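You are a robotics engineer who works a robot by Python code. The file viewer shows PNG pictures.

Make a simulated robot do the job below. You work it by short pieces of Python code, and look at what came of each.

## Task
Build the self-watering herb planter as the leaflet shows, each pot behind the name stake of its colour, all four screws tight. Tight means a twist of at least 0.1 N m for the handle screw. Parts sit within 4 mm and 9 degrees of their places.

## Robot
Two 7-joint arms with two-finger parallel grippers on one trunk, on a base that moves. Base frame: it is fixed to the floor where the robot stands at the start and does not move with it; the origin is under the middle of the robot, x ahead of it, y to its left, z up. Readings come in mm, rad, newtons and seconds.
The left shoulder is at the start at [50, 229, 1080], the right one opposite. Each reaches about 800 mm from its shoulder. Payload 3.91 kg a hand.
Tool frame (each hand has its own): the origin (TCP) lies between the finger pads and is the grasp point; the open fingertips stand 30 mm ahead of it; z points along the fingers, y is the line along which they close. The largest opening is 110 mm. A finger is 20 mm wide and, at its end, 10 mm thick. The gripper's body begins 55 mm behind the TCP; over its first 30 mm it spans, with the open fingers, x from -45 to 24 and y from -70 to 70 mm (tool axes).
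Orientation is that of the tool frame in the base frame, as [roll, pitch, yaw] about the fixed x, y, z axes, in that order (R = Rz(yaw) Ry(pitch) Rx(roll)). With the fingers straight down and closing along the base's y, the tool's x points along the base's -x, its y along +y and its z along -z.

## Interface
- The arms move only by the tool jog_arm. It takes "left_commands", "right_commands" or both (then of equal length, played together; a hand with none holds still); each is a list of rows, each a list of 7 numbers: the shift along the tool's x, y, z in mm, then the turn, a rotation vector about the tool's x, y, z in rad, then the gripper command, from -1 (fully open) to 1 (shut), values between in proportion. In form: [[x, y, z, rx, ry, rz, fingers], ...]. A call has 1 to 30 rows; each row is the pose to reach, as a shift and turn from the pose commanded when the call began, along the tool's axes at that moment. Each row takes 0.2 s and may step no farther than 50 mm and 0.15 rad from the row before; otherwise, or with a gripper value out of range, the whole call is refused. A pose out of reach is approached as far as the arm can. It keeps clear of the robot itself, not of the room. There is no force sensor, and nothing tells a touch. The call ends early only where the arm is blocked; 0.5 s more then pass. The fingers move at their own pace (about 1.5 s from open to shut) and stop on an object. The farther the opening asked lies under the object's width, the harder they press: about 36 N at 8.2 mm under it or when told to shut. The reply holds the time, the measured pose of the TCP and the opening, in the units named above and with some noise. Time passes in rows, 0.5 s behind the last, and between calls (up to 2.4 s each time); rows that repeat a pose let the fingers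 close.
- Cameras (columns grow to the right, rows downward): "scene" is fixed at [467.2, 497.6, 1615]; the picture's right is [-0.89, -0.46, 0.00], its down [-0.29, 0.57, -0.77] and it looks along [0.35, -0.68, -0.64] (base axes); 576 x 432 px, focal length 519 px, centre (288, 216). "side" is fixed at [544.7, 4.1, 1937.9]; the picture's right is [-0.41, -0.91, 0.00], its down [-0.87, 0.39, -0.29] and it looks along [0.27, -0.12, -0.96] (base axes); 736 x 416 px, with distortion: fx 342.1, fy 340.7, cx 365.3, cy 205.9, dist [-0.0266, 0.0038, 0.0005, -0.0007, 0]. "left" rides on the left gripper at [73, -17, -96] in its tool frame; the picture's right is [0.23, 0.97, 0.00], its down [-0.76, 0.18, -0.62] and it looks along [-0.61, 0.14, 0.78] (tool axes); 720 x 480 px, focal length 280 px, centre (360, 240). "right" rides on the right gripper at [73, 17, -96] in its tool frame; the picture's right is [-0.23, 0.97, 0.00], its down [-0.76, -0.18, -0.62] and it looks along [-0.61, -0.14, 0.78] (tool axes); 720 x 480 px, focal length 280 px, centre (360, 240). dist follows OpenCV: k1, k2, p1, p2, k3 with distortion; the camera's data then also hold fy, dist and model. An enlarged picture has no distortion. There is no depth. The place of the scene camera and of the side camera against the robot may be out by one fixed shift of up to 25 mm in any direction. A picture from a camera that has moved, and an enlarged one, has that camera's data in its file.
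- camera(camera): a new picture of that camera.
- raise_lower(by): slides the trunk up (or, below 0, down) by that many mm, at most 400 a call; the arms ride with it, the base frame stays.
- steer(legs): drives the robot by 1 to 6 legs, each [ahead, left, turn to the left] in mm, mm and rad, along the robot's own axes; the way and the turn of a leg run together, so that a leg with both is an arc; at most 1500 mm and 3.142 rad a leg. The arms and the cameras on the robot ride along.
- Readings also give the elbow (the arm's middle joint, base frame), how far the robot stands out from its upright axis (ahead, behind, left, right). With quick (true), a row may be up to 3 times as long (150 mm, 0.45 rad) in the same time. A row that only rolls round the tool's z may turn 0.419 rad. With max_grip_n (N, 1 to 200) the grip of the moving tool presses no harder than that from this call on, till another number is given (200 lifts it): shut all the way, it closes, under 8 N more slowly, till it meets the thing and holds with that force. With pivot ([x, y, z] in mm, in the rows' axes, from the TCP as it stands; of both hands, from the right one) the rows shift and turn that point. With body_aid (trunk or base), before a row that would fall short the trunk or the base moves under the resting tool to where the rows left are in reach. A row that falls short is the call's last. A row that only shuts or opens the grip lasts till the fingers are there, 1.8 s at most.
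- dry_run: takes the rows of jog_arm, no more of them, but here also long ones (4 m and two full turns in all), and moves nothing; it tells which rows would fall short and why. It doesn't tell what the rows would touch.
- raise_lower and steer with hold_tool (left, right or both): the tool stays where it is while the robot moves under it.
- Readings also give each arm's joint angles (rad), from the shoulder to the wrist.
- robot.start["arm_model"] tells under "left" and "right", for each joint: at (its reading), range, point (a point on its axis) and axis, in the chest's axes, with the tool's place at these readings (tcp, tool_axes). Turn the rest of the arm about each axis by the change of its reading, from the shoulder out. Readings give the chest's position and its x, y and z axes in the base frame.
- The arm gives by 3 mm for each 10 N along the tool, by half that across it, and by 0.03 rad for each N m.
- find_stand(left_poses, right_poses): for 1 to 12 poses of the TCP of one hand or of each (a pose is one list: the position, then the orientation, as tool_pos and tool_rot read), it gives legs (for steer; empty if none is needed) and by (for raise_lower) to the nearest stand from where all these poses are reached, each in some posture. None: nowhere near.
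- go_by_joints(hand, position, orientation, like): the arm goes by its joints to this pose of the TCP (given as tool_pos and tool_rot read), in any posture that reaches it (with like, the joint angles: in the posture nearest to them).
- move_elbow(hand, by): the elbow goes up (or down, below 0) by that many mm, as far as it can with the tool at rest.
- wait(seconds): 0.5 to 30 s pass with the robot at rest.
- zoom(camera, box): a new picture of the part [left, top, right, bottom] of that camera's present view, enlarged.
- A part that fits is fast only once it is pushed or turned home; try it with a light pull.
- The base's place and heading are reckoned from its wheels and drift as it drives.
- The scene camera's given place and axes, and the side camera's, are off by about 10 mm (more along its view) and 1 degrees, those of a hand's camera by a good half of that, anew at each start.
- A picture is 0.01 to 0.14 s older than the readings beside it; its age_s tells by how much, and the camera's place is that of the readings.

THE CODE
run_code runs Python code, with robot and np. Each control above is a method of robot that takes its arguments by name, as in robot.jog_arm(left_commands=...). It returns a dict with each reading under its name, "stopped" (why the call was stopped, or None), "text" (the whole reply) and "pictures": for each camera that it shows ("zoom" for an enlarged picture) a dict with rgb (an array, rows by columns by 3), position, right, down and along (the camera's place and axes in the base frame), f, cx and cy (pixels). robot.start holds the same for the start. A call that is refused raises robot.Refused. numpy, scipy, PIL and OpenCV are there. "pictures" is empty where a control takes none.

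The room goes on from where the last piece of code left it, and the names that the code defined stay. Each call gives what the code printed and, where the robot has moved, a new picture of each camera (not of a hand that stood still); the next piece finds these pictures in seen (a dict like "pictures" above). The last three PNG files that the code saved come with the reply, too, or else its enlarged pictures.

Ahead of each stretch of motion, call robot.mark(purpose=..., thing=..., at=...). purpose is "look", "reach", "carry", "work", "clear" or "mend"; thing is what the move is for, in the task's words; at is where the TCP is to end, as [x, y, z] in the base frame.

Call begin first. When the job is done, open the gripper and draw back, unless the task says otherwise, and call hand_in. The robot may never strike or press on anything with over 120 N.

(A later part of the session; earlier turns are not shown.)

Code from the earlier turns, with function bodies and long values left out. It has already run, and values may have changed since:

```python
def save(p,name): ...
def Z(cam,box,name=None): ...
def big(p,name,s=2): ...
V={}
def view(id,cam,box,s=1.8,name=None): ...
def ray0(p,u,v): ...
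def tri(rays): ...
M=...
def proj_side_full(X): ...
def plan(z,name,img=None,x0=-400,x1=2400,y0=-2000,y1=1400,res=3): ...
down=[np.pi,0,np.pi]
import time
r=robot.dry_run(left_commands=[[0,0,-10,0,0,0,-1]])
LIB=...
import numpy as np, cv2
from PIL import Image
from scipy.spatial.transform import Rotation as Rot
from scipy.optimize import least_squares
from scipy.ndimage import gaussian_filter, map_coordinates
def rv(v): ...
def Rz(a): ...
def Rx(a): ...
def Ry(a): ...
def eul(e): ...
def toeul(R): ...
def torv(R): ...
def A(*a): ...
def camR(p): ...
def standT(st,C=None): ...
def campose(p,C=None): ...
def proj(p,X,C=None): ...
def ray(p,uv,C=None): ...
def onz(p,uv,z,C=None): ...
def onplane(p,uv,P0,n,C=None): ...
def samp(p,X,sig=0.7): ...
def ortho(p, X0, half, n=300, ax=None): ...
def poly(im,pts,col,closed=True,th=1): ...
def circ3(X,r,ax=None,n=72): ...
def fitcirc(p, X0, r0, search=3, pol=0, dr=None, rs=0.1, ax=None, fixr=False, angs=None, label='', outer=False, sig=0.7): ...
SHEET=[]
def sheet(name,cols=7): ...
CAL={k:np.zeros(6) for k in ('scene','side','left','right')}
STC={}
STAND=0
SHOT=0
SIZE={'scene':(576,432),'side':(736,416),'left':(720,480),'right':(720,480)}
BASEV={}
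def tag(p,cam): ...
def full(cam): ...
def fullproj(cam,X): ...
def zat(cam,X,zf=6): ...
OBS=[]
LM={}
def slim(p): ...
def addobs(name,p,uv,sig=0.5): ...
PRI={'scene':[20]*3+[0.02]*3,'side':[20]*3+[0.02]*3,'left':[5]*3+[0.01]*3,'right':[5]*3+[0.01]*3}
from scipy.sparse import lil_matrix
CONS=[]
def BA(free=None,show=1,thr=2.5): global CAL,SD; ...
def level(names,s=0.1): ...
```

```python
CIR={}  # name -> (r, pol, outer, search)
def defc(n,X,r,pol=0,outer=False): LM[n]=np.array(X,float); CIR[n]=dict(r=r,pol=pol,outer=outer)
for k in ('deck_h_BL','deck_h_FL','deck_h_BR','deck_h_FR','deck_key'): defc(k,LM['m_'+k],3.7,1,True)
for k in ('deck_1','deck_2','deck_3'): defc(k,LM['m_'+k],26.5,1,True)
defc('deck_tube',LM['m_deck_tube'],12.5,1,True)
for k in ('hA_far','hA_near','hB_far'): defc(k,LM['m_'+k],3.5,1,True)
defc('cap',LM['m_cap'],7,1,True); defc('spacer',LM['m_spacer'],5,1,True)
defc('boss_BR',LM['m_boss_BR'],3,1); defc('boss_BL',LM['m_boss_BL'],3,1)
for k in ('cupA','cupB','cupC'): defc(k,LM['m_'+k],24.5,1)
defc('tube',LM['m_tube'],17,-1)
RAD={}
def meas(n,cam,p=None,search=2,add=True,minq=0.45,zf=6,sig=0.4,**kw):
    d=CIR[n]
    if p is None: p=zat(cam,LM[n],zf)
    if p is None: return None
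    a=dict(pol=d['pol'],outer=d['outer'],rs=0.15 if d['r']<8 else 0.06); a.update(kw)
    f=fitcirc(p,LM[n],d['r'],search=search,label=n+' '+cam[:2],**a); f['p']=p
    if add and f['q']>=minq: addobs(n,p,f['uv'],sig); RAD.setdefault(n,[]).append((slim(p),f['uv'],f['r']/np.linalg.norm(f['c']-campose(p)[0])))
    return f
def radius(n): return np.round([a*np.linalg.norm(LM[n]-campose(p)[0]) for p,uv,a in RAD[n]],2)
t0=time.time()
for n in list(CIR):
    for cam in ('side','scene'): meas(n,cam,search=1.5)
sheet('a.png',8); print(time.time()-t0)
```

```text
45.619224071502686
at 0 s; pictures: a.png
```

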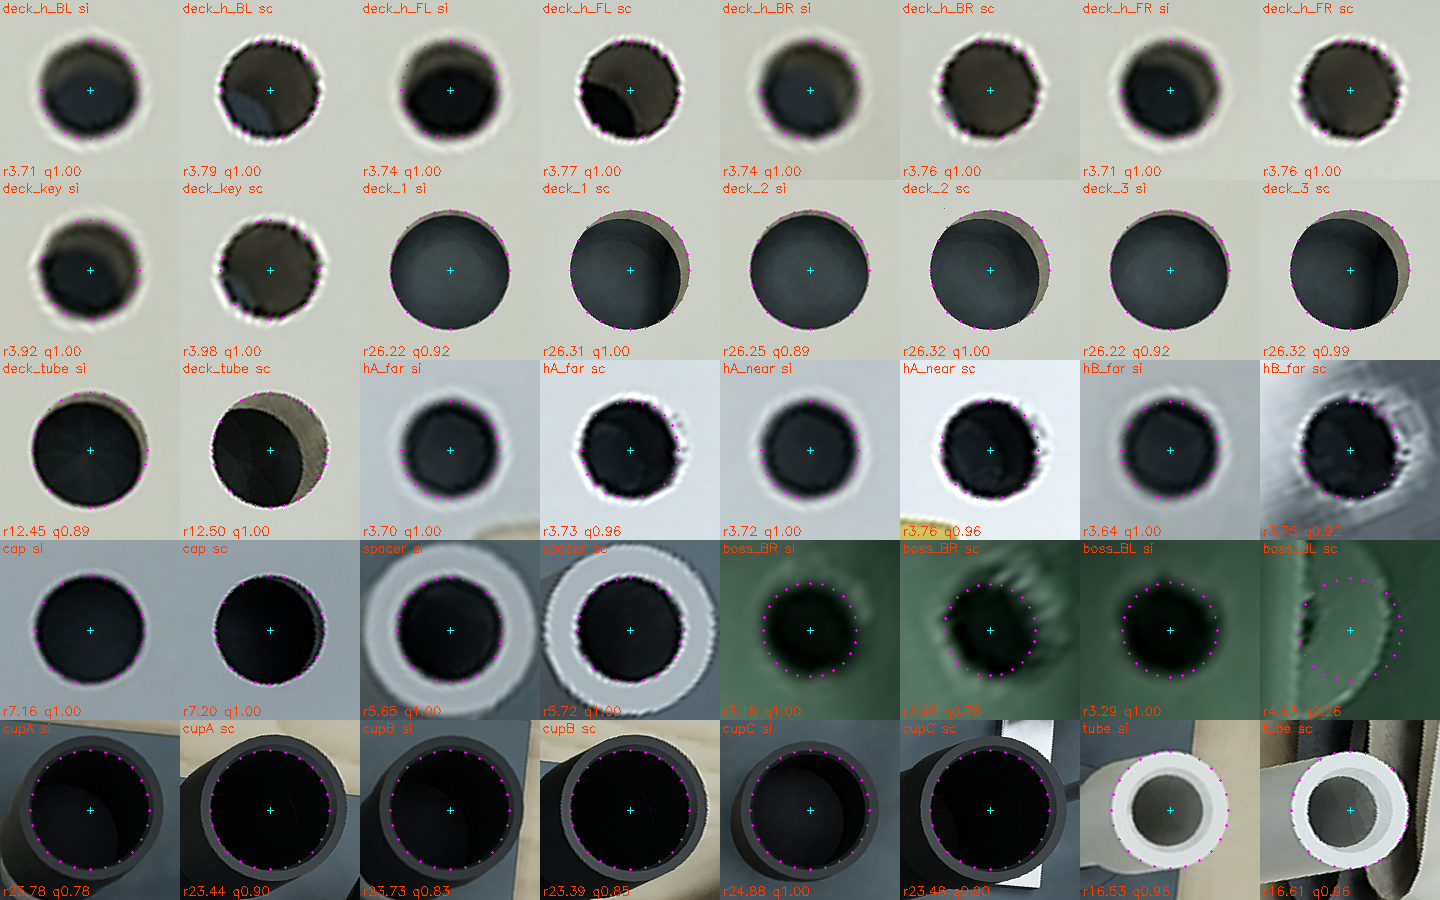

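```python
OBS[:]=[o for o in OBS if not(o['n'].startswith('cup')) and not (o['n']=='boss_BL' and o['p']['cam']=='scene')]
for k in ('cupA','cupB','cupC'): RAD.pop(k); LM.pop(k)
level(['deck_h_BL','deck_h_FL','deck_h_BR','deck_h_FR','deck_key','deck_1','deck_2','deck_3','deck_tube'],0.1); level(['hA_far','hA_near','hB_far'],0.1); level(['boss_BL','boss_BR'],0.1)
BA(show=2)
def show(ps,name,s=1.0,cols=2):
    for p in ps:
        im=p['rgb'].astype(np.uint8)
        if s!=1: im=cv2.resize(im,None,fx=s,fy=s,interpolation=cv2.INTER_CUBIC)
        SHEET.append(im)
    sheet(name,cols)
a=zat('scene',LM['m_scr2']+A(15,0,-5),8); b=zat('side',LM['m_scr2'],8); c=zat('left',LM['m_scr2'],6); d=zat('right',LM['tube'],3)
show([a,b,c,d],'a.png')
a=zat('scene',A(828,-10,810),5); b=zat('side',A(828,-60,810),6); c=zat('scene',A(800,-220,815),6); d=zat('scene',A(950,-140,815),3)
show([a,b,c,d],'b.png')
```

```text
BA obs 107 rms(sig) 0.19 outl []
scene [-7.33  5.2  11.08] [-0.0012 -0.0101  0.0152] sd [14.9 18.6 15.9] [0.0023 0.0107 0.0091]
side [  7.59  -5.07 -10.99] [-0.0031 -0.0059  0.0034] sd [14.9 18.6 15.9] [0.0049 0.0062 0.0131]
left [0. 0. 0.] [0. 0. 0.] sd [5. 5. 5.] [0.01 0.01 0.01]
right [0. 0. 0.] [0. 0. 0.] sd [5. 5. 5.] [0.01 0.01 0.01]
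at 0 s; pictures: a.png, b.png
```

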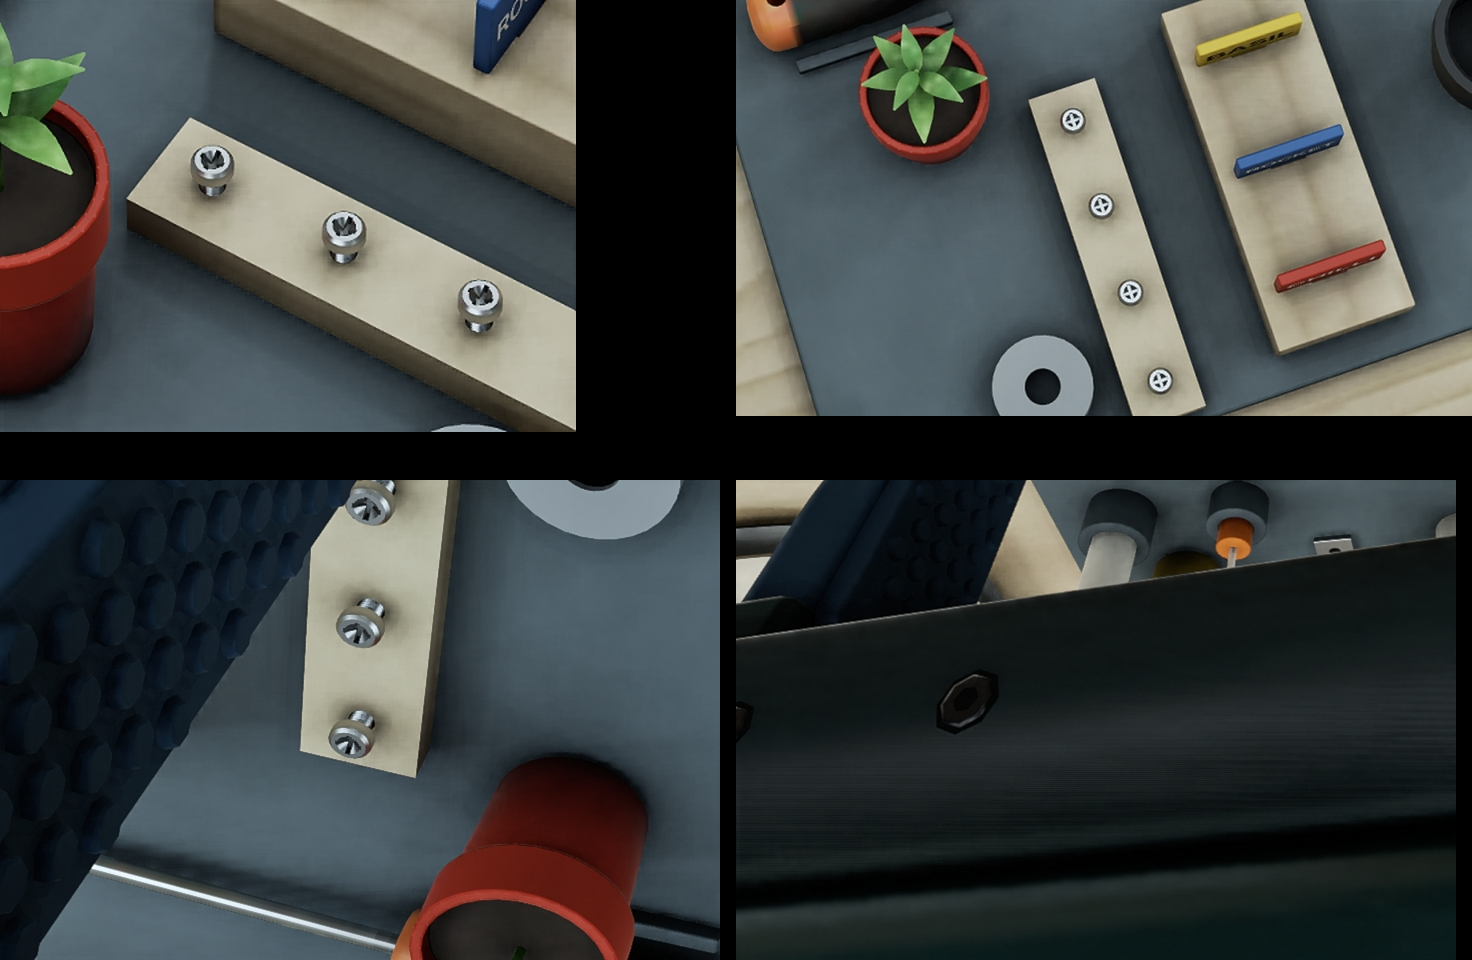

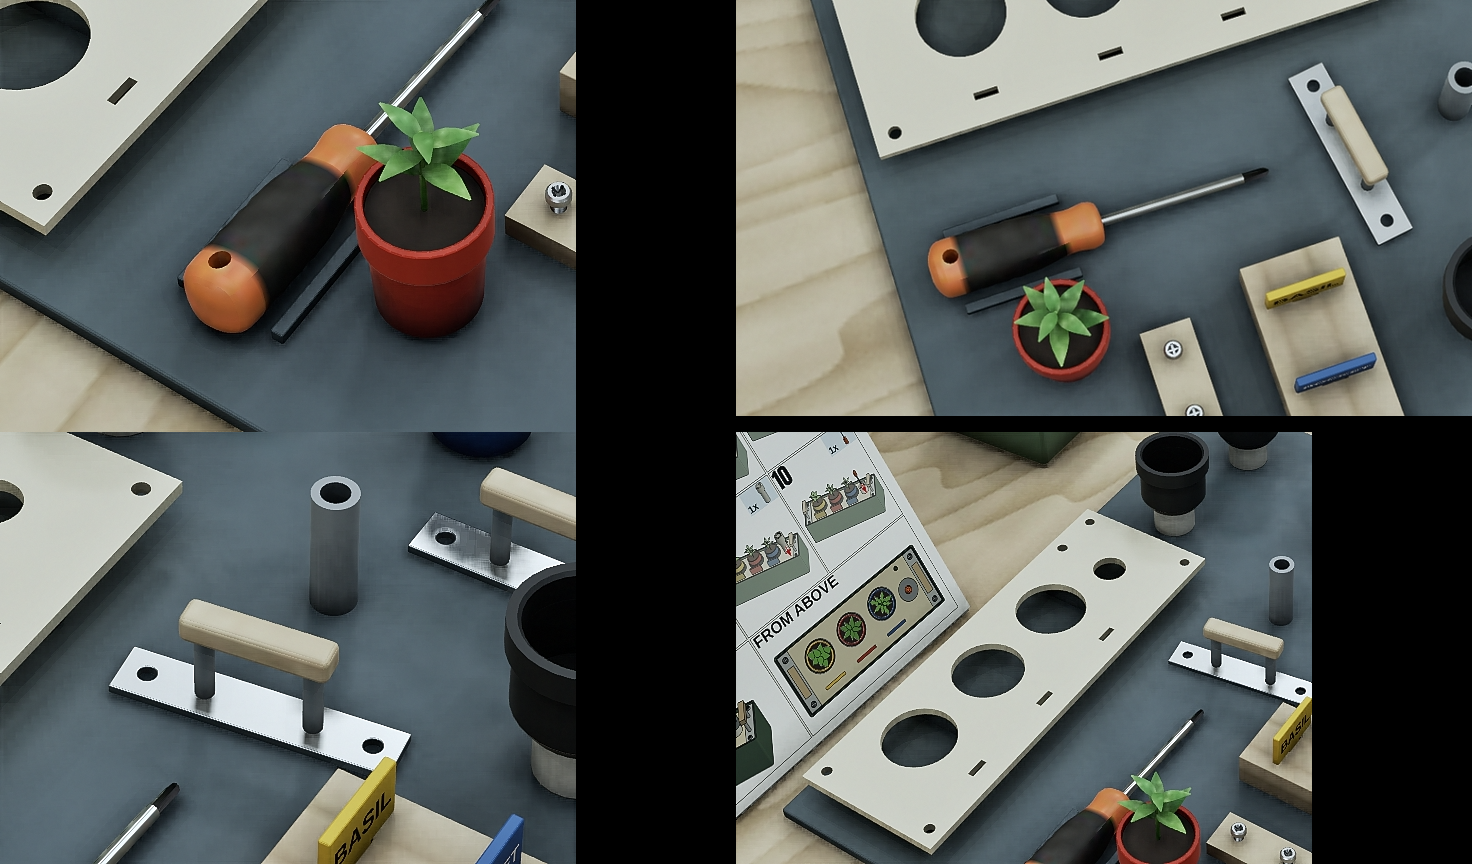

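```python
p=zat('left',LM['m_scr2'],6)
# cap & screws from the left hand camera at the start
f=meas('cap','left',search=4,sig=0.5)
for i in (1,2,3,4):
    defc('scr%d'%i,LM['m_scr%d'%i],4.0,-1)
    meas('scr%d'%i,'side',search=1,add=False)
    meas('scr%d'%i,'scene',search=1,add=False)
sheet('a.png',9)
AM=robot.start['arm_model']
def fk(h,q):
    m=AM[h]; R=np.eye(3); t=np.zeros(3); pts=[]; axs=[]
    for i in range(7):
        a=np.array(m['axis'][i]); a=a/np.linalg.norm(a); P=np.array(m['point'][i])
        pts.append(R@P+t); axs.append(R@a)
        Ri=rv(a*(q[i]-m['at'][i])); t=R@(P-Ri@P)+t; R=R@Ri
    return R@np.array(m['tcp'])+t, R@np.array(m['tool_axes']).T, np.array(pts), np.array(axs)
def ik(h,P,R,q0,n=60,mid=0.0):
    rg=np.array(AM[h]['range']); q=np.array(q0,float)
    for it in range(n):
        p,Rr,pts,axs=fk(h,q); e=np.r_[(P-p)/300,torv(R@Rr.T)]
        J=np.vstack([np.cross(axs,p-pts).T/300,axs.T])
        lo=q-rg[:,0]; hi=rg[:,1]-q
        g=(np.maximum(0,0.45-lo)-np.maximum(0,0.45-hi))*0.5
        Jp=J.T@np.linalg.inv(J@J.T+1e-3*np.eye(6)); dq=Jp@e+(np.eye(7)-Jp@J)@g*(it<n-8)
        s=np.abs(dq).max(); q=np.clip(q+dq*min(1,0.3/(s+1e-9)),rg[:,0],rg[:,1])
    p,Rr,pts,axs=fk(h,q)
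    return q,np.linalg.norm(P-p)+300*np.linalg.norm(torv(R@Rr.T)),min((q-rg[:,0]).min(),(rg[:,1]-q).min()),pts[3]
def Rd(yaw): return Rz(yaw)@np.diag([-1.,1,-1])   # fingers down; yaw 0: camera on the robot's side, closing along y
def check(h,base,poses,q0=None,pr=True):
    x,y,th,z=base; Rb=Rz(th); q=np.array(q0 if q0 is not None else AM[h]['at']); out=[]
    for nm,P,R in poses:
        q,e,mg,el=ik(h,Rb.T@(np.array(P,float)-A(x,y,z)),Rb.T@R,q)
        out.append((e,mg))
        if pr: print('%-10s err %5.1f margin %.2f'%(nm,e,mg),np.round(q,2),'elbow',np.round(Rb@el+A(x,y,z)))
    return out
d=np.radians
for base in [(375,-450,d(-35),1080),(365,-480,d(-45),1080)]:
  for yw in (d(-93),d(87)):
    print(base,yw); check('left',base,[('above',(1054,-516,960),Rd(yw)),('grip',(1054,-516,868),Rd(yw)),('lift',(1000,-480,1020),Rd(yw))])
for base in [(356,-192,d(-6),1080)]:
  for yw in (d(-6),d(174)):
    print(base,yw); check('left',base,[('above',(795,128,1020),Rd(yw)),('put',(795,128,868),Rd(yw))])
```

```text
(375, -450, np.float64(-0.6108652381980153), 1080) -1.6231562043547265
above      err   0.0 margin 0.41 [ 1.82  0.65 -1.83  0.97  1.79 -1.59 -0.72] elbow [ 852. -293. 1138.]
grip       err   0.0 margin 0.59 [ 1.67  0.67 -1.87  1.    1.76 -1.42 -0.71] elbow [ 857. -292. 1100.]
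lift       err   0.0 margin 0.43 [ 2.16  0.79 -2.12  1.31  1.99 -1.58 -0.6 ] elbow [ 828. -234. 1200.]
(375, -450, np.float64(-0.6108652381980153), 1080) 1.5184364492350666
above      err   0.0 margin 0.41 [ 1.82  0.65 -1.83  0.97  1.79 -1.59  2.42] elbow [ 852. -293. 1138.]
grip       err   0.0 margin 0.57 [ 1.67  0.67 -1.87  1.    1.76 -1.42  2.43] elbow [ 857. -292. 1100.]
lift       err   0.0 margin 0.43 [ 2.16  0.79 -2.12  1.31  1.99 -1.58  2.54] elbow [ 828. -234. 1200.]
(365, -480, np.float64(-0.7853981633974483), 1080) -1.6231562043547265
above      err   0.0 margin 0.39 [ 1.91  1.05 -1.88  1.22  1.73 -1.62 -0.68] elbow [ 861. -286. 1132.]
grip       err   0.0 margin 0.60 [ 1.75  1.06 -1.93  1.25  1.72 -1.41 -0.68] elbow [ 865. -287. 1103.]
lift       err   0.0 margin 0.30 [ 2.32  1.17 -2.16  1.5   1.84 -1.7  -0.57] elbow [ 835. -232. 1165.]
(365, -480, np.float64(-0.7853981633974483), 1080) 1.5184364492350666
above      err   0.0 margin 0.39 [ 1.92  1.05 -1.88  1.22  1.74 -1.62  2.46] elbow [ 861. -286. 1132.]
grip       err   0.0 margin 0.54 [ 1.75  1.06 -1.93  1.25  1.72 -1.41  2.47] elbow [ 865. -287. 1104.]
lift       err   0.0 margin 0.30 [ 2.32  1.17 -2.16  1.5   1.84 -1.7   2.57] elbow [ 835. -232. 1165.]
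(356, -192, np.float64(-0.10471975511965978), 1080) -0.10471975511965978
above      err   0.0 margin 0.31 [ 2.39  1.2  -2.14  1.85  1.89 -1.7   0.58] elbow [ 554.  302. 1166.]
put        err   0.0 margin 0.45 [ 1.98  1.28 -2.12  1.94  1.62 -1.38  0.63] elbow [ 562.  310. 1112.]
(356, -192, np.float64(-0.10471975511965978), 1080) 3.036872898470133
above      err 204.5 margin 0.00 [ 2.61  1.13 -2.43  1.85  1.97 -1.59  3.  ] elbow [ 545.  294. 1198.]
put        err 228.9 margin 0.00 [ 2.03  1.26 -2.18  1.94  1.64 -1.36  3.  ] elbow [ 562.  309. 1118.]
at 0 s; pictures: a.png
```

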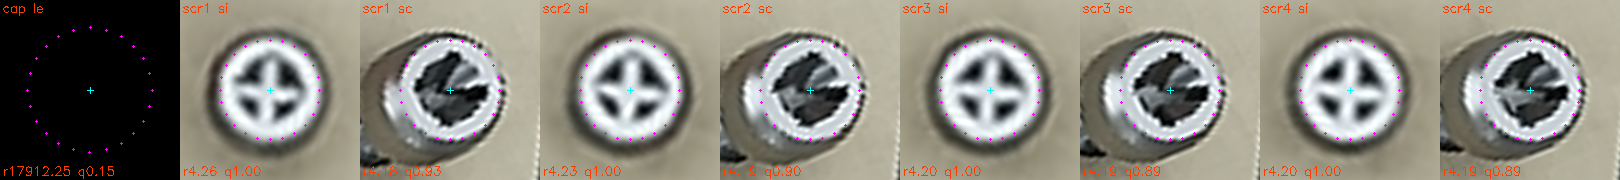

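```python
for i in (1,2,3,4):
    CIR['scr%d'%i]['r']=4.2
    meas('scr%d'%i,'side',search=1); meas('scr%d'%i,'scene',search=1,sig=0.8)
level(['scr1','scr2','scr3','scr4'],0.1)
SHEET.clear()
f=meas('cap','left',search=14,sig=0.6)
for i in (1,2,3): meas('scr%d'%i,'left',search=12,sig=1,add=False)
defc('hB_near',A(691,-321,801),3.7,1,True); meas('hB_near','side',search=6)
meas('hB_near','right',search=14,add=False)
sheet('a.png',9)
for base in [(1054,-516,868)]:
    print(robot.find_stand(left_poses=[[1054,-516,868]+list(toeul(Rd(d(-93)))),[1054,-516,980]+list(toeul(Rd(d(-93))))])['text'])
    print(robot.find_stand(left_poses=[[1054,-516,868]+list(toeul(Rd(d(-93)))),[1054,-516,980]+list(toeul(Rd(d(-93)))),[800,0,1000]+list(toeul(Rd(d(-6))))])['text'])
```

```text
legs: [[750.0, -1125.0, 0.0]]
by: 0.0
legs: [[300.0, -450.0, 0.0], [0.0, 0.0, -1.047]]
by: 0.0
at 0 s; pictures: scene, side, a.png
```

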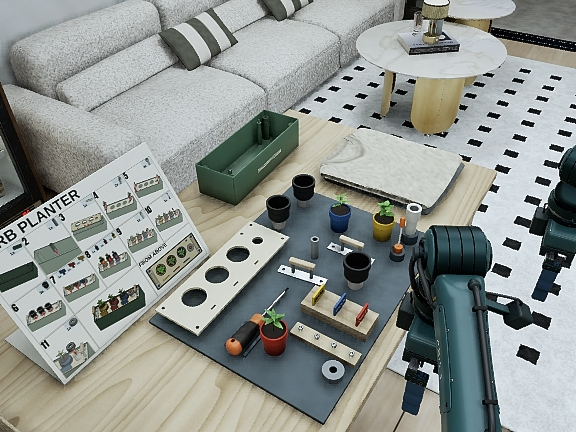

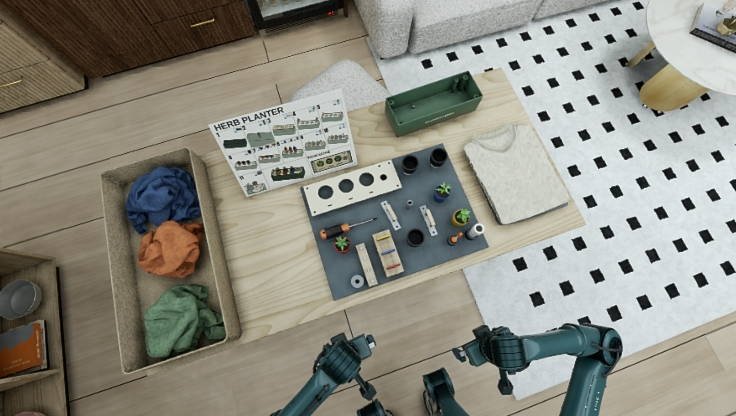

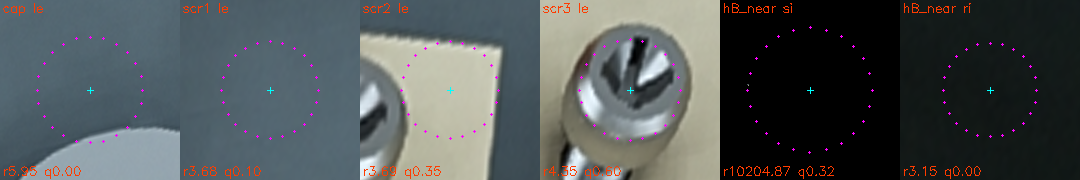

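```python
def seed(n,p,uv,add=True,search=1.5,sig=0.5,**kw):
    X=onz(p,uv,LM[n][2]); dd=CIR[n]; a=dict(pol=dd['pol'],outer=dd['outer'],rs=0.15); a.update(kw)
    f=fitcirc(p,X,dd['r'],search=search,label=n+' '+p['cam'][:2],**a)
    if add and f['q']>0.45: addobs(n,p,f['uv'],sig)
    return f
LM['hB_near']=onz(V['s1'],A(986.5,523.5)/2.2,LM['hB_far'][2]); meas('hB_near','side',search=2)
level(['hB_far','hB_near'],0.05)
pl=tag(robot.zoom(camera='left',box=[200,160,320,260])['pictures']['zoom'],'left')
pr=tag(robot.zoom(camera='right',box=[270,270,390,350])['pictures']['zoom'],'right')
sheet('a.png'); show([pl,pr],'b.png')
```

```text
at 0 s; pictures: a.png, b.png
```

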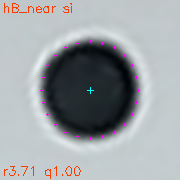

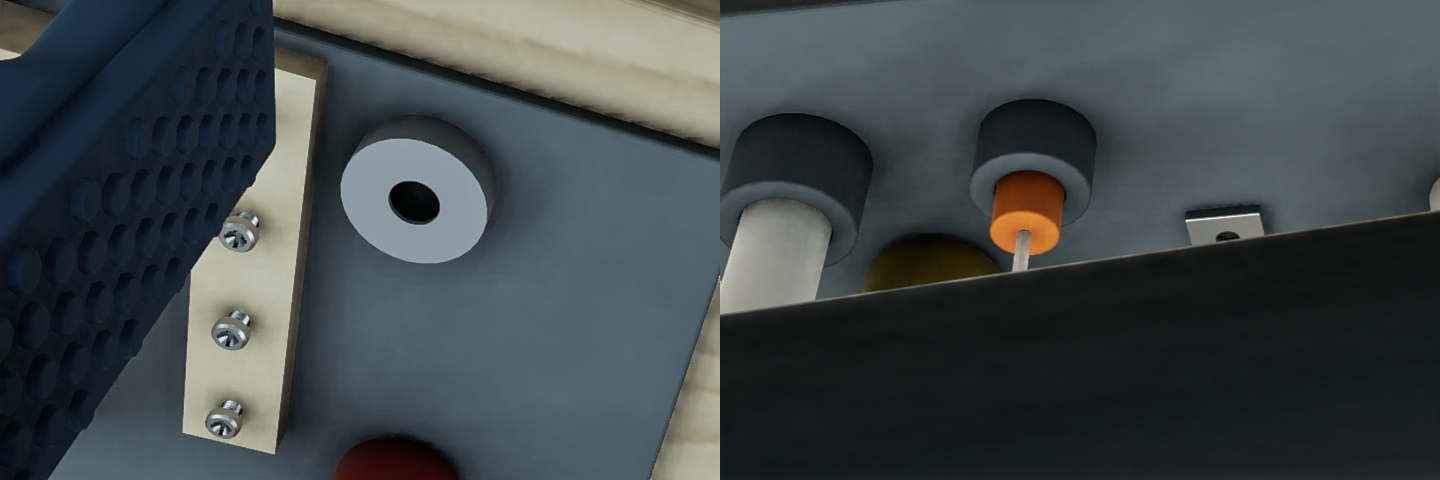

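```python
seed('cap',pl,(414,202))
for n,uv in (('scr3',(237,238)),('scr2',(229,337)),('scr1',(221,426))): addobs(n,pl,uv,1.5)
addobs('hB_near',pr,(1228-720,238),2.0)
pl2=tag(robot.zoom(camera='left',box=[0,130,120,210])['pictures']['zoom'],'left')
pl3=tag(robot.zoom(camera='left',box=[280,150,400,230])['pictures']['zoom'],'left')
SHEET.clear()
BA(show=2)
for p in (pl2,pl3):
    im=p['rgb'].astype(np.uint8).copy()
    for n in LM:
        q=proj(p,LM[n])
        if np.abs(q).max()<2000: cv2.drawMarker(im,(int(q[0]),int(q[1])),(255,0,255),0,9,1); cv2.putText(im,n,(int(q[0])+5,int(q[1])),0,0.4,(255,0,0),1)
    SHEET.append(im)
sheet('a.png')
for n in ('cap','scr1','deck_1','boss_BL','boss_BR','m_mat_FL'): print(n,LM[n],SD[n])
```

```text
BA obs 121 rms(sig) 0.19 outl []
scene [-26.68  10.44   8.18] [-0.0014 -0.0079  0.0161] sd [6.7 9.7 8.7] [0.0022 0.0066 0.0057]
side [-10.24  -5.79  -9.62] [-0.0047 -0.0041  0.0053] sd [ 7.3  6.1 12.9] [0.0044 0.0049 0.008 ]
left [0.08 0.66 1.87] [0.003  0.0018 0.0028] sd [4.3 4.2 4.8] [0.0081 0.0085 0.008 ]
right [-0.55  1.39 -0.36] [-0.0029 -0.0011  0.0002] sd [4.5 4.4 5. ] [0.0086 0.009  0.0099]
cap [626.3833  -8.7079 796.7258] [6.5871 4.448  8.4044]
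scr1 [719.7336 -64.7164 803.5112] [7.8013 4.6119 8.3015]
deck_1 [948.8019 -33.2859 809.3278] [10.9658  5.4227  8.2058]
boss_BL [1152.3014 -381.3042  854.3421] [14.8897  8.2725  7.7765]
boss_BR [1134.4187 -680.522   854.3421] [15.6977 11.9881  7.7752]
m_mat_FL [604.4585  84.8791 779.1482] [6.3712 4.8894 8.8899]
at 0 s; pictures: a.png
```

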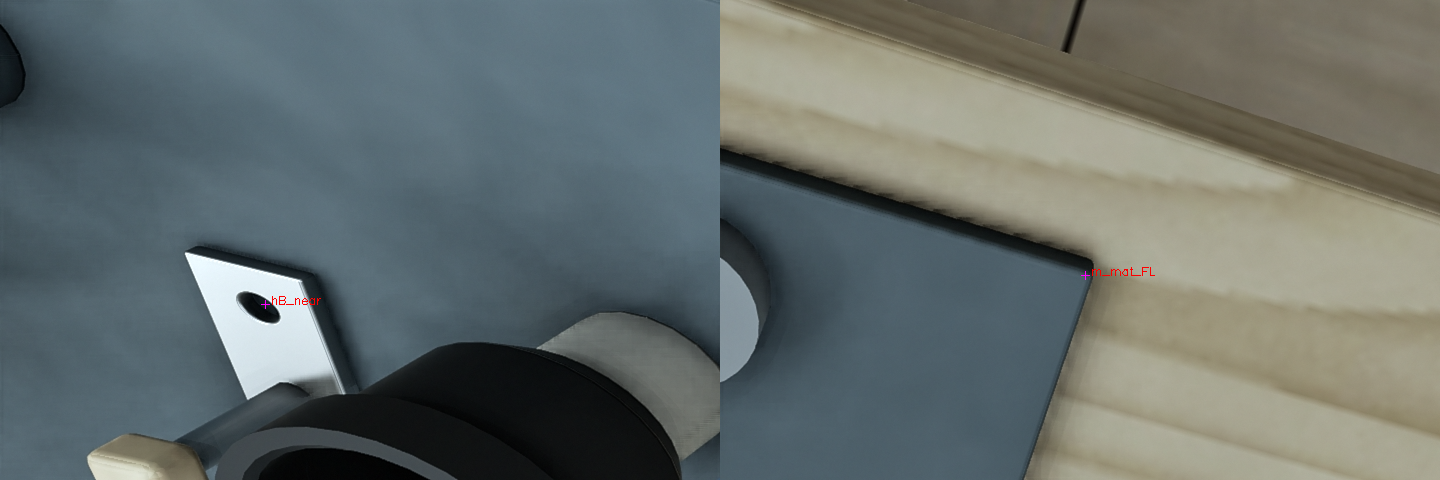

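```python
seed('hB_near',pl2,(259,307)); SHEET.clear(); BA()
ST=dict(robot.start); CMD={}; GR={'left':-1.,'right':-1.}; LOG=[]
def mpose(h,r=None):
    r=r or ST
    return np.array(r[h+'_tool_pos'],float), eul(r[h+'_tool_rot'])
def took(r):
    global SHOT
    SHOT+=1; ST.update({k:v for k,v in r.items() if k not in('pictures',)}); LOG.append({k:v for k,v in r.items() if k not in('pictures','text')})
    LOG[-1]['shot']=SHOT; LOG[-1]['stand']=STAND
    if r.get('stopped'): print('STOPPED',r['stopped'])
    return r
def sync(*hs):
    for h in hs or ('left','right'): CMD[h]=mpose(h)
def o2w(P,R=None):
    Rs,ts=standT(STAND); return (Rs@P+ts) if R is None else (Rs@P+ts,Rs@R)
def w2o(P,R=None):
    Rs,ts=standT(STAND); P=np.asarray(P,float); return Rs.T@(P-ts) if R is None else (Rs.T@(P-ts),Rs.T@R)
def wpose(h): return o2w(*mpose(h))
def drive(legs,**kw):
    global STAND
    old=standT(STAND); r=robot.steer(legs=[[float(v) for v in l] for l in legs],**kw); STAND+=1; took(r); sync()
    c=A(r['robot x, y, heading'][0],r['robot x, y, heading'][1],800); STC[STAND]=c
    CAL['st%d'%STAND]=np.r_[old[0]@c+old[1]-c,torv(old[0])]
    print(r['text']); return r
def legto(x,y,th):
    # one arc from the present stand to a stand given in the world frame
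    Rs,ts=standT(STAND); x0,y0,t0=ST['robot x, y, heading']; P=w2o(A(x,y,800)); t1=th-torv(Rs)[2]; dt=t1-t0
    dv=Rz(-t0-dt/2)@A(P[0]-x0,P[1]-y0,0); k=1 if abs(dt)<1e-6 else (dt/2)/np.sin(dt/2)
    return [dv[0]*k,dv[1]*k,dt]
sync()
leg=legto(300,-450,d(-60)); print(leg)
robot.mark(purpose='reach',thing='tank',at=[1040,-524,850])
r=drive([np.array(leg)/2])
```

```text
BA obs 122 rms(sig) 0.19 outl []
[np.float64(505.999304001739), np.float64(-252.70009025855103), np.float64(-1.0491975511965976)]
clock: 2.1
left_tool_pos: [656.7, -350.9, 1041.9]
left_tool_rot: [3.142, 0.0, 2.619]
left_opening: 109.9
left_joint angles: [1.627, 0.365, -1.159, 1.503, 1.597, -2.007, 1.154]
left_elbow: [668.7, -79.3, 1104.4]
right_tool_pos: [392.4, -557.4, 997.6]
right_tool_rot: [-3.141, 0.001, 2.618]
right_opening: 110.2
right_joint angles: [1.382, 0.969, -0.951, 2.183, -1.382, 2.009, -1.918]
right_elbow: [174.1, -714.7, 1057.0]
trunk travel left (down, up): [-300.0, 203.0]
robot x, y, heading: [205.9, -188.5, -0.52]
stands out: [518.0, 295.0, 393.0, 544.0]
chest position: [205.7, -186.9, 1079.8]
chest axes: [[0.8658, -0.5005, 0.0002], [0.5005, 0.8658, -0.0002], [-0.0001, 0.0003, 1.0]]
at 2 s; pictures: scene, right, left, side
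```

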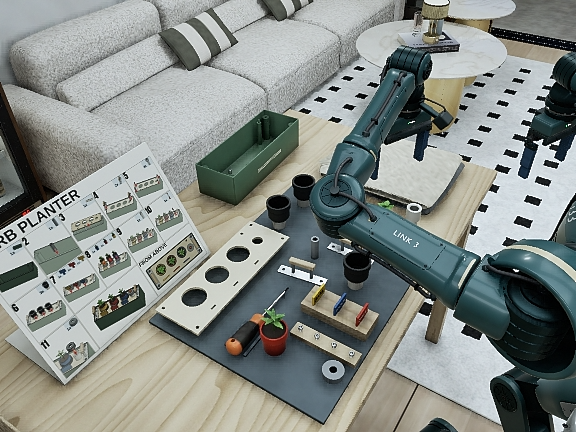

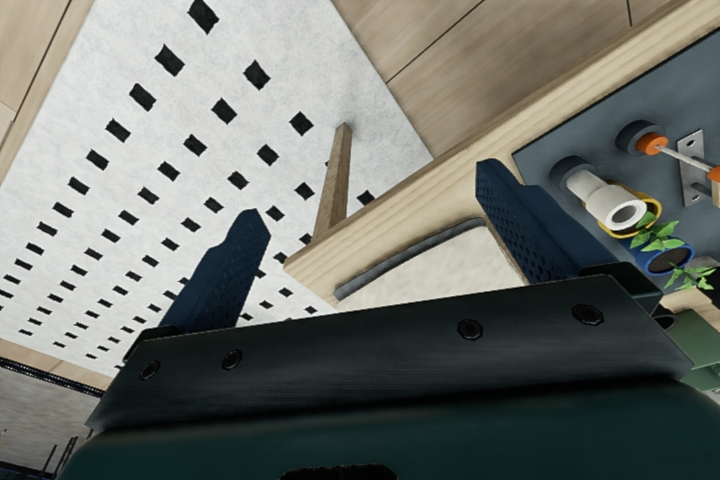

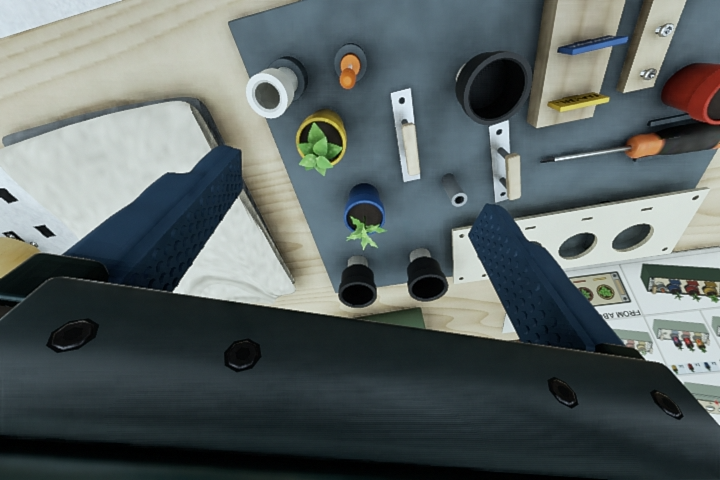

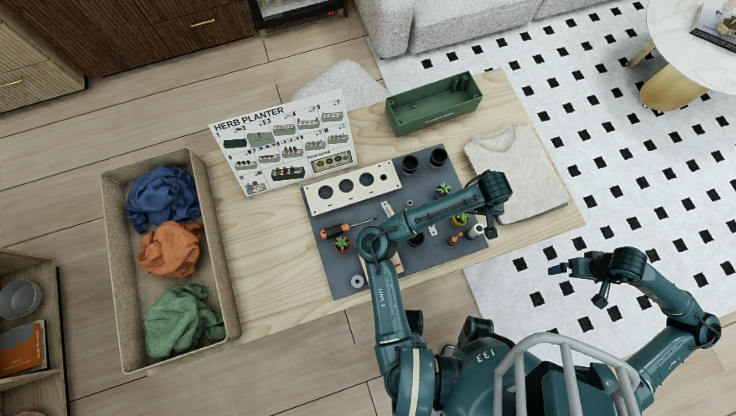

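```python
CIR['deck_h_BL']['r']=CIR['deck_h_FL']['r']=CIR['deck_h_BR']['r']=CIR['deck_h_FR']['r']=3.75; CIR['deck_key']['r']=3.95
for k in ('deck_1','deck_2','deck_3'): CIR[k]['r']=26.3
for k in ('hA_far','hA_near','hB_far','hB_near'): CIR[k]['r']=3.75
CIR['cap']['r']=7.2; CIR['spacer']['r']=5.7; CIR['tube']['r']=16.6; CIR['boss_BR']['r']=CIR['boss_BL']['r']=3.1
def hidden(cam,X):
    # is X hidden by the hand's own body or fingers?
    P,R=wpose(cam); o,_=campose(BASEV[cam] if BASEV.get(cam) and BASEV[cam]['shot']=='%s%d'%(cam[0],SHOT) else full(cam))
    a=R.T@(o-P); b=R.T@(np.asarray(X)-P); L=np.linalg.norm(b-a); s=a+np.arange(0,min(L,230),1.0)[:,None]*(b-a)/L; w=ST[cam+'_opening']/2
    body=(s[:,2]<-53)&(s[:,0]<26)&(s[:,0]>-45)&(np.abs(s[:,1])<75)
    fing=(s[:,2]<32)&(np.abs(s[:,0])<13)&(np.abs(s[:,1])>w-2)&(np.abs(s[:,1])<w+14+(30-s[:,2])*0.15)
    return bool((body|fing).any())
def auto(cam,names,search=2.5,sig=0.5,minq=0.6,rt=0.08,**kw):
    out={}
    for n in names:
        uv=fullproj(cam,LM[n]); W,H=SIZE[cam]
        if not(6<uv[0]<W-6 and 6<uv[1]<H-6): continue
        if cam in('left','right'):
            p0=BASEV[cam]; o,R=campose(p0)
            if (LM[n]-o)@R[:,2]<20 or hidden(cam,LM[n]): continue
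            dist=(LM[n]-o)@R[:,2]; rpx=CIR[n]['r']/dist*p0['f']; zf=float(np.clip(150/(rpx+search/dist*p0['f']),2,6))
        else: zf=6
        f=meas(n,cam,search=search,add=False,zf=zf,**kw)
        if f is None: continue
        ok=f['q']>=minq and abs(f['r']/CIR[n]['r']-1)<rt
        if ok:
            addobs(n,f['p'],f['uv'],sig*(2 if n.startswith('scr') else 1)); out[n]=f
            RAD.setdefault(n,[]).append((slim(f['p']),f['uv'],f['r']/np.linalg.norm(f['c']-campose(f['p'])[0])))
        else: cv2.line(SHEET[-1],(0,0),(40,40),(255,0,0),3)
    print(cam,'ok:',{n:np.round((f['c']-LM[n])[:2],1).tolist() for n,f in out.items()})
    return out
o=auto('left',['hB_near','hA_near','spacer','tube','deck_1','deck_2','deck_h_FL','deck_h_FR','scr1','scr2'],search=9)
o=auto('right',['hB_near','tube'],search=12)
sheet('a.png',8)
```

```text
left ok: {'hB_near': [4.0, 7.1], 'hA_near': [2.8, 9.4], 'spacer': [4.4, 9.6], 'tube': [4.9, 5.1]}
right ok: {'hB_near': [1.5, -2.2], 'tube': [2.4, -2.8]}
at 2 s; pictures: a.png
```

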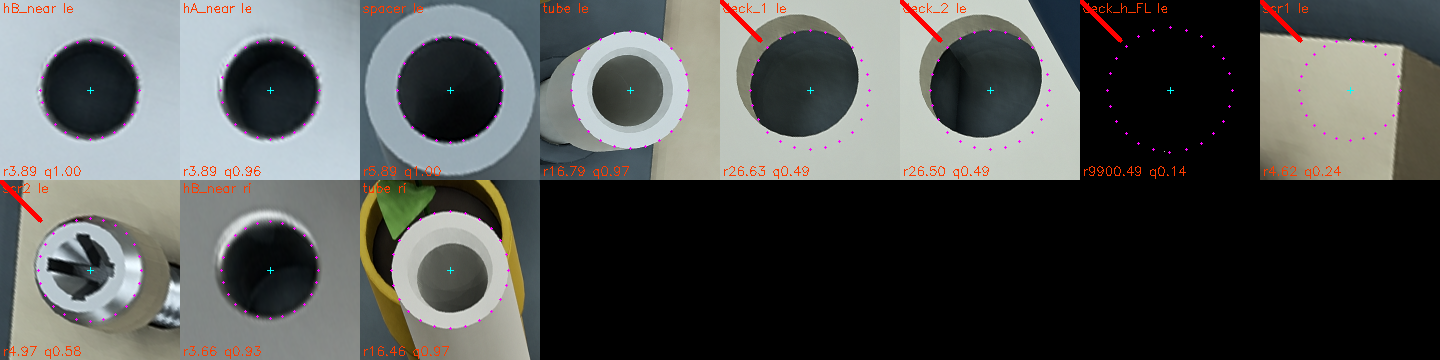

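```python
BA()
o=auto('left',['deck_1','deck_2','deck_h_FL','deck_h_FR','scr1','scr2'],search=0,dr=1.5)
BA(show=2); sheet('a.png',8)
for n in ('cap','scr1','deck_1','boss_BL','boss_BR','m_mat_FL'): print(n,LM[n],SD[n])
r=drive([legto(300,-450,d(-60))])
```

```text
BA obs 128 rms(sig) 0.2 outl []
left ok: {'deck_1': [0.5, 1.0], 'deck_2': [0.5, 0.8], 'deck_h_FL': [0.1, 0.9], 'scr2': [-0.1, 0.1]}
BA obs 132 rms(sig) 0.2 outl []
scene [-28.73  10.28   6.8 ] [-0.0001 -0.0134  0.0135] sd [5.2 8.7 7.7] [0.0017 0.0048 0.0043]
side [-8.88 -5.97 -9.36] [-0.0032 -0.0054 -0.0003] sd [ 5.3  5.1 11.5] [0.003  0.0037 0.006 ]
left [-2.28  1.52  6.64] [0.005  0.0033 0.0004] sd [3.8 3.6 3.7] [0.0024 0.004  0.0048]
right [-0.01  0.06 -5.62] [-0.0049 -0.0021  0.0003] sd [4.2 3.7 3.6] [0.0042 0.0053 0.0051]
st1 [ 1.82  2.18 -0.02] [-0.0001  0.0001 -0.0158] sd [3.6 5.6 0.6] [0.0007 0.0007 0.0022]
cap [629.4609  -9.4769 793.981 ] [5.4436 3.9403 6.3941]
scr1 [723.3898 -65.2032 800.6182] [6.4915 4.1837 6.3086]
deck_1 [952.8431 -32.2718 807.1243] [9.3961 5.0545 6.2712]
boss_BL [1158.9081 -380.0807  852.7331] [12.4161  7.712   5.8916]
boss_BR [1142.8361 -680.4181  852.7331] [12.6455 10.9554  5.8899]
m_mat_FL [606.9137  84.268  776.4926] [5.3506 4.4098 6.98  ]
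clock: 4.3
left_tool_pos: [616.2, -802.1, 1041.6]
left_tool_rot: [-3.141, 0.0, 2.119]
left_opening: 109.9
left_joint angles: [1.627, 0.365, -1.159, 1.503, 1.597, -2.005, 1.154]
left_elbow: [748.7, -569.9, 1104.9]
right_tool_pos: [284.5, -856.4, 996.0]
right_tool_rot: [3.141, -0.001, 2.119]
right_opening: 110.2
right_joint angles: [1.382, 0.969, -0.951, 2.183, -1.382, 2.011, -1.918]
right_elbow: [16.1, -889.3, 1056.9]
trunk travel left (down, up): [-300.0, 203.0]
robot x, y, heading: [297.2, -444.1, -1.024]
stands out: [519.0, 295.0, 393.0, 545.0]
chest position: [298.5, -440.0, 1079.6]
chest axes: [[0.5205, -0.8539, -0.0002], [0.8539, 0.5205, 0.0001], [0.0, -0.0002, 1.0]]
at 4 s; pictures: scene, right, left, side, a.png
```

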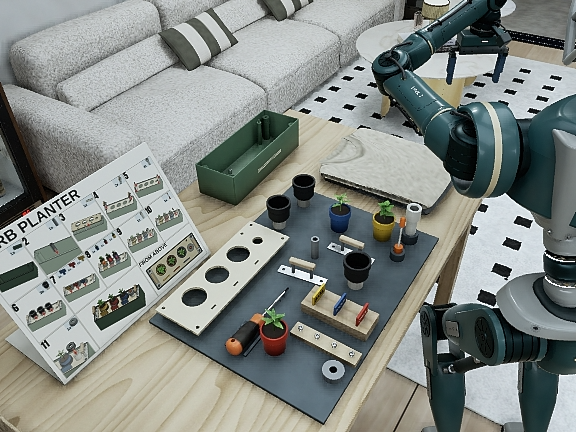

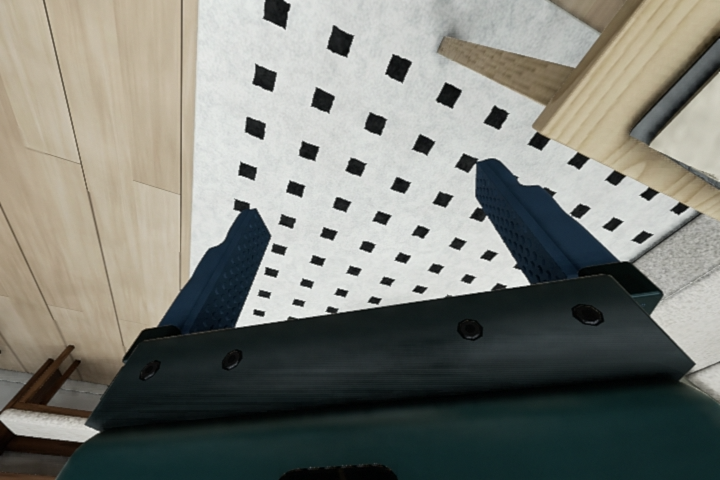

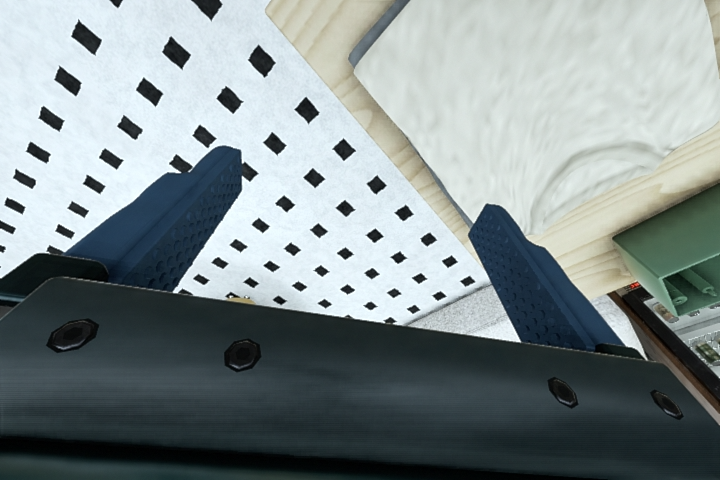

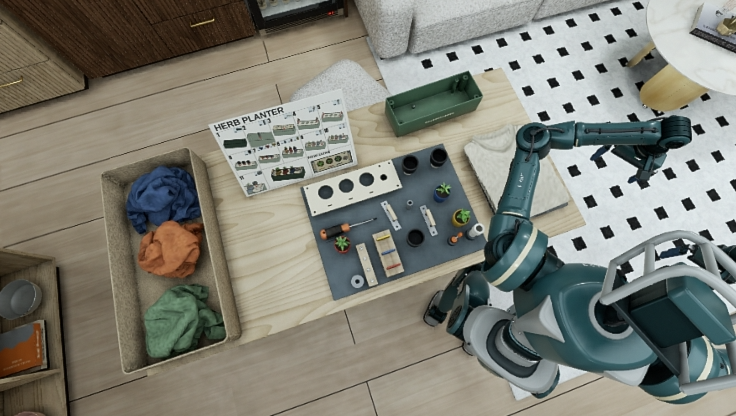

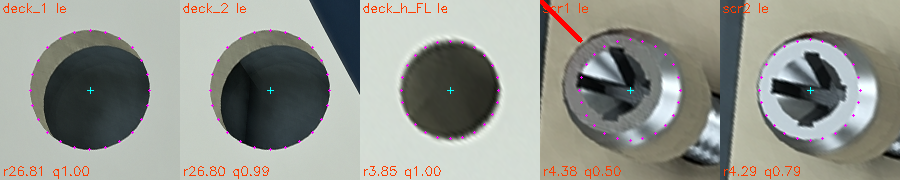

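```python
for n,uv in (('boss_FL',(309,568)),('boss_FR',(1084,298))):
    defc(n,onz(V['s2'],A(*uv)/1.8,LM['boss_BL'][2]),3.1,1); meas(n,'side',search=1.5)
level(['boss_BL','boss_BR','boss_FL','boss_FR'],0.1); sheet('a.png'); BA()
def frame4(pre,order=('FL','FR','BR','BL')):
    FL,FR,BR,BL=[LM[pre+k] for k in order]; c=(FL+FR+BR+BL)/4; u=(FR+BR-FL-BL)/2; v=(BL+BR-FL-FR)/2
    L,W=np.linalg.norm(u),np.linalg.norm(v); a=np.arctan2(u[1],u[0])
    return c,a,L,W
c,a,L,W=frame4('boss_'); print('tank',c,np.degrees(a),L,W)
for n in ('m_rim_FL','m_rim_FR','m_rim_BR','m_rim_BL','m_stud','m_keytip'): print(n,Rz(-a)@(LM[n]-c))
c2,a2,L2,W2=frame4('deck_h_'); print('deck',c2,np.degrees(a2),L2,W2)
for n in ('deck_1','deck_2','deck_3','deck_tube','deck_key','m_slot1','m_slot2','m_slot3'): print(n,Rz(-a2)@(LM[n]-c2))

def gval(w): return float(np.clip(1-2*w/110,-1,1))
def plan(h,wps,v=45,w=0.135,acc=16,vend=None,blend=40):
    # wps: (P,R[,grip]) in the world frame -> list of (P,R,grip) in the odometry frame, one per row
    P0,R0=CMD[h]; pts=[P0]; Rs=[R0]; gs=[]; g=GR[h]
    for wp in wps:
        P,R=w2o(wp[0],wp[1] if wp[1] is not None else standT(STAND)[0]@Rs[-1]); pts.append(P); Rs.append(R)
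        if len(wp)>2 and wp[2] is not None: g=wp[2]
        gs.append(g)
    n=len(wps); Ls=[np.linalg.norm(pts[i+1]-pts[i]) for i in range(n)]
    S=np.linspace(0,n,400*n+1); I=np.minimum(S.astype(int),n-1); F=S-I
    PP=np.array([pts[i]*(1-f)+pts[i+1]*f for i,f in zip(I,F)])
    for i in range(1,n):
        b=min(blend,Ls[i-1]*0.45,Ls[i]*0.45)
        if b<0.5: continue
        f0=b/Ls[i-1]; f1=b/Ls[i]; m=(S>i-f0)&(S<i+f1); t=np.where(S[m]<i,0.5-0.5*(i-S[m])/f0,0.5+0.5*(S[m]-i)/f1)[:,None]
        a_=pts[i]+(pts[i-1]-pts[i])*f0; c_=pts[i]+(pts[i+1]-pts[i])*f1
        PP[m]=(1-t)**2*a_+2*t*(1-t)*pts[i]+t*t*c_
    dR=[torv(Rs[i+1]@Rs[i].T) for i in range(n)]
    ds=np.maximum(np.linalg.norm(np.diff(PP,axis=0),axis=1),np.array([np.linalg.norm(dR[i]) for i in I[:-1]])/400*v/w)+1e-9
    s=np.r_[0,np.cumsum(ds)]; T=s[-1]
    acc=min(acc,v); vv=np.minimum(v,np.minimum(np.sqrt(2*acc*s+(acc*.5)**2),np.sqrt(2*acc*(T-s)+(acc*.4)**2)))
    if vend: vv=np.minimum(vv,np.sqrt(vend[1]**2+2*acc*np.maximum(0,T-s-vend[0])))
    tt=np.r_[0,np.cumsum(ds/((vv[1:]+vv[:-1])/2))]; N=max(1,int(np.ceil(tt[-1]-1e-6))); out=[]
    for k in range(1,N+1):
        x=np.interp(tt[-1]*k/N,tt,S); i=min(int(x),n-1); f=x-i
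        out.append((np.array([np.interp(x,S,PP[:,j]) for j in range(3)]),rv(dR[i]*f)@Rs[i],gs[i]))
    return out
def rel(h,seq,base=None):
    P0,R0=base or CMD[h]
    return [[float(v) for v in np.r_[R0.T@(P-P0),torv(R0.T@R),g]] for P,R,g in seq]
def run(seqs,**kw):
    N=max(len(s) for s in seqs.values()); seqs={h:s+[s[-1]]*(N-len(s)) for h,s in seqs.items()}
    nc=-(-N//30); cuts=[round(N*i/nc) for i in range(nc+1)]
    for a_,b_ in zip(cuts[:-1],cuts[1:]):
        r=robot.jog_arm(**{h+'_commands':rel(h,s[a_:b_]) for h,s in seqs.items()},**kw); took(r)
        for h,s in seqs.items(): CMD[h]=s[b_-1][:2]; GR[h]=s[b_-1][2]
        if r.get('stopped') or 'short' in r['text']:
            print(r['text']); sync(*seqs); return r
    for h in seqs: rep(h)
    return r
def rep(h):
    P,R=mpose(h); Pw,Rw=o2w(P,R); e=standT(STAND)[0]@(P-CMD[h][0])
    print(h,'at',np.round(Pw,1),'meas-cmd',np.round(e,1),np.round(torv(R@CMD[h][1].T),4),'open',ST[h+'_opening'],'q',np.round(ST[h+'_joint angles'],2),'chest z',ST['chest position'][2],'t',ST['clock'])
def dry(seqs):
    r=robot.dry_run(**{h+'_commands':rel(h,s[::max(1,-(-len(s)//29))]+[s[-1]]) for h,s in seqs.items()}); print('dry:',r['text']); return r['text'].startswith('every row')
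def go(h,wps,chk=False,jk=None,**kw):
    s=plan(h,wps,**kw)
    if chk and not dry({h:s}): return None
    return run({h:s},**(jk or {}))
def cw(h): return o2w(*CMD[h])
G=c+Rz(a)@A(0,-57,0); G[2]=975; print(G)
robot.mark(purpose='reach',thing='tank',at=[float(G[0]),float(G[1]),850])
r=go('left',[(G,Rd(a),gval(40))],chk=True)
```

```text
BA obs 134 rms(sig) 0.26 outl []
tank [1105.5801 -528.0197  852.7331] -93.06052104776184 300.66591724922125 90.6937292584268
m_rim_FL [-165.3368  -59.2597   14.9207]
m_rim_FR [163.9038 -58.5814  14.9225]
m_rim_BR [163.1278  57.7539  14.8395]
m_rim_BL [-164.4315   58.3696   14.9416]
m_stud [-57.4817  35.5062 -60.0209]
m_keytip [114.4922  46.0525  10.8914]
deck [ 931.6737 -125.3935  807.1097] -95.70026123046115 301.96679746308774 90.82585240931088
deck_1 [-94.7638  11.8155   0.0146]
deck_2 [-19.7389  11.8632   0.0041]
deck_3 [55.2515 11.845   0.0038]
deck_tube [114.5262   0.0498  -0.0028]
deck_key [114.482   45.4415   0.0025]
m_slot1 [-94.5788 -39.8182   0.2128]
m_slot2 [-19.8228 -39.5881   0.2168]
m_slot3 [ 54.9523 -39.7287   0.182 ]
[1048.6614 -524.9764  975.    ]
dry: every row is in reach
left at [1050.4 -526.9  976.1] meas-cmd [ 1.7 -1.9  1.1] [ 0.0019 -0.0005 -0.0011] open 39.8 q [ 1.7   1.2  -1.44  0.95  1.46 -1.8  -0.85] chest z 1083.5 t 7.8
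at 8 s; pictures: scene, left, side, a.png
```

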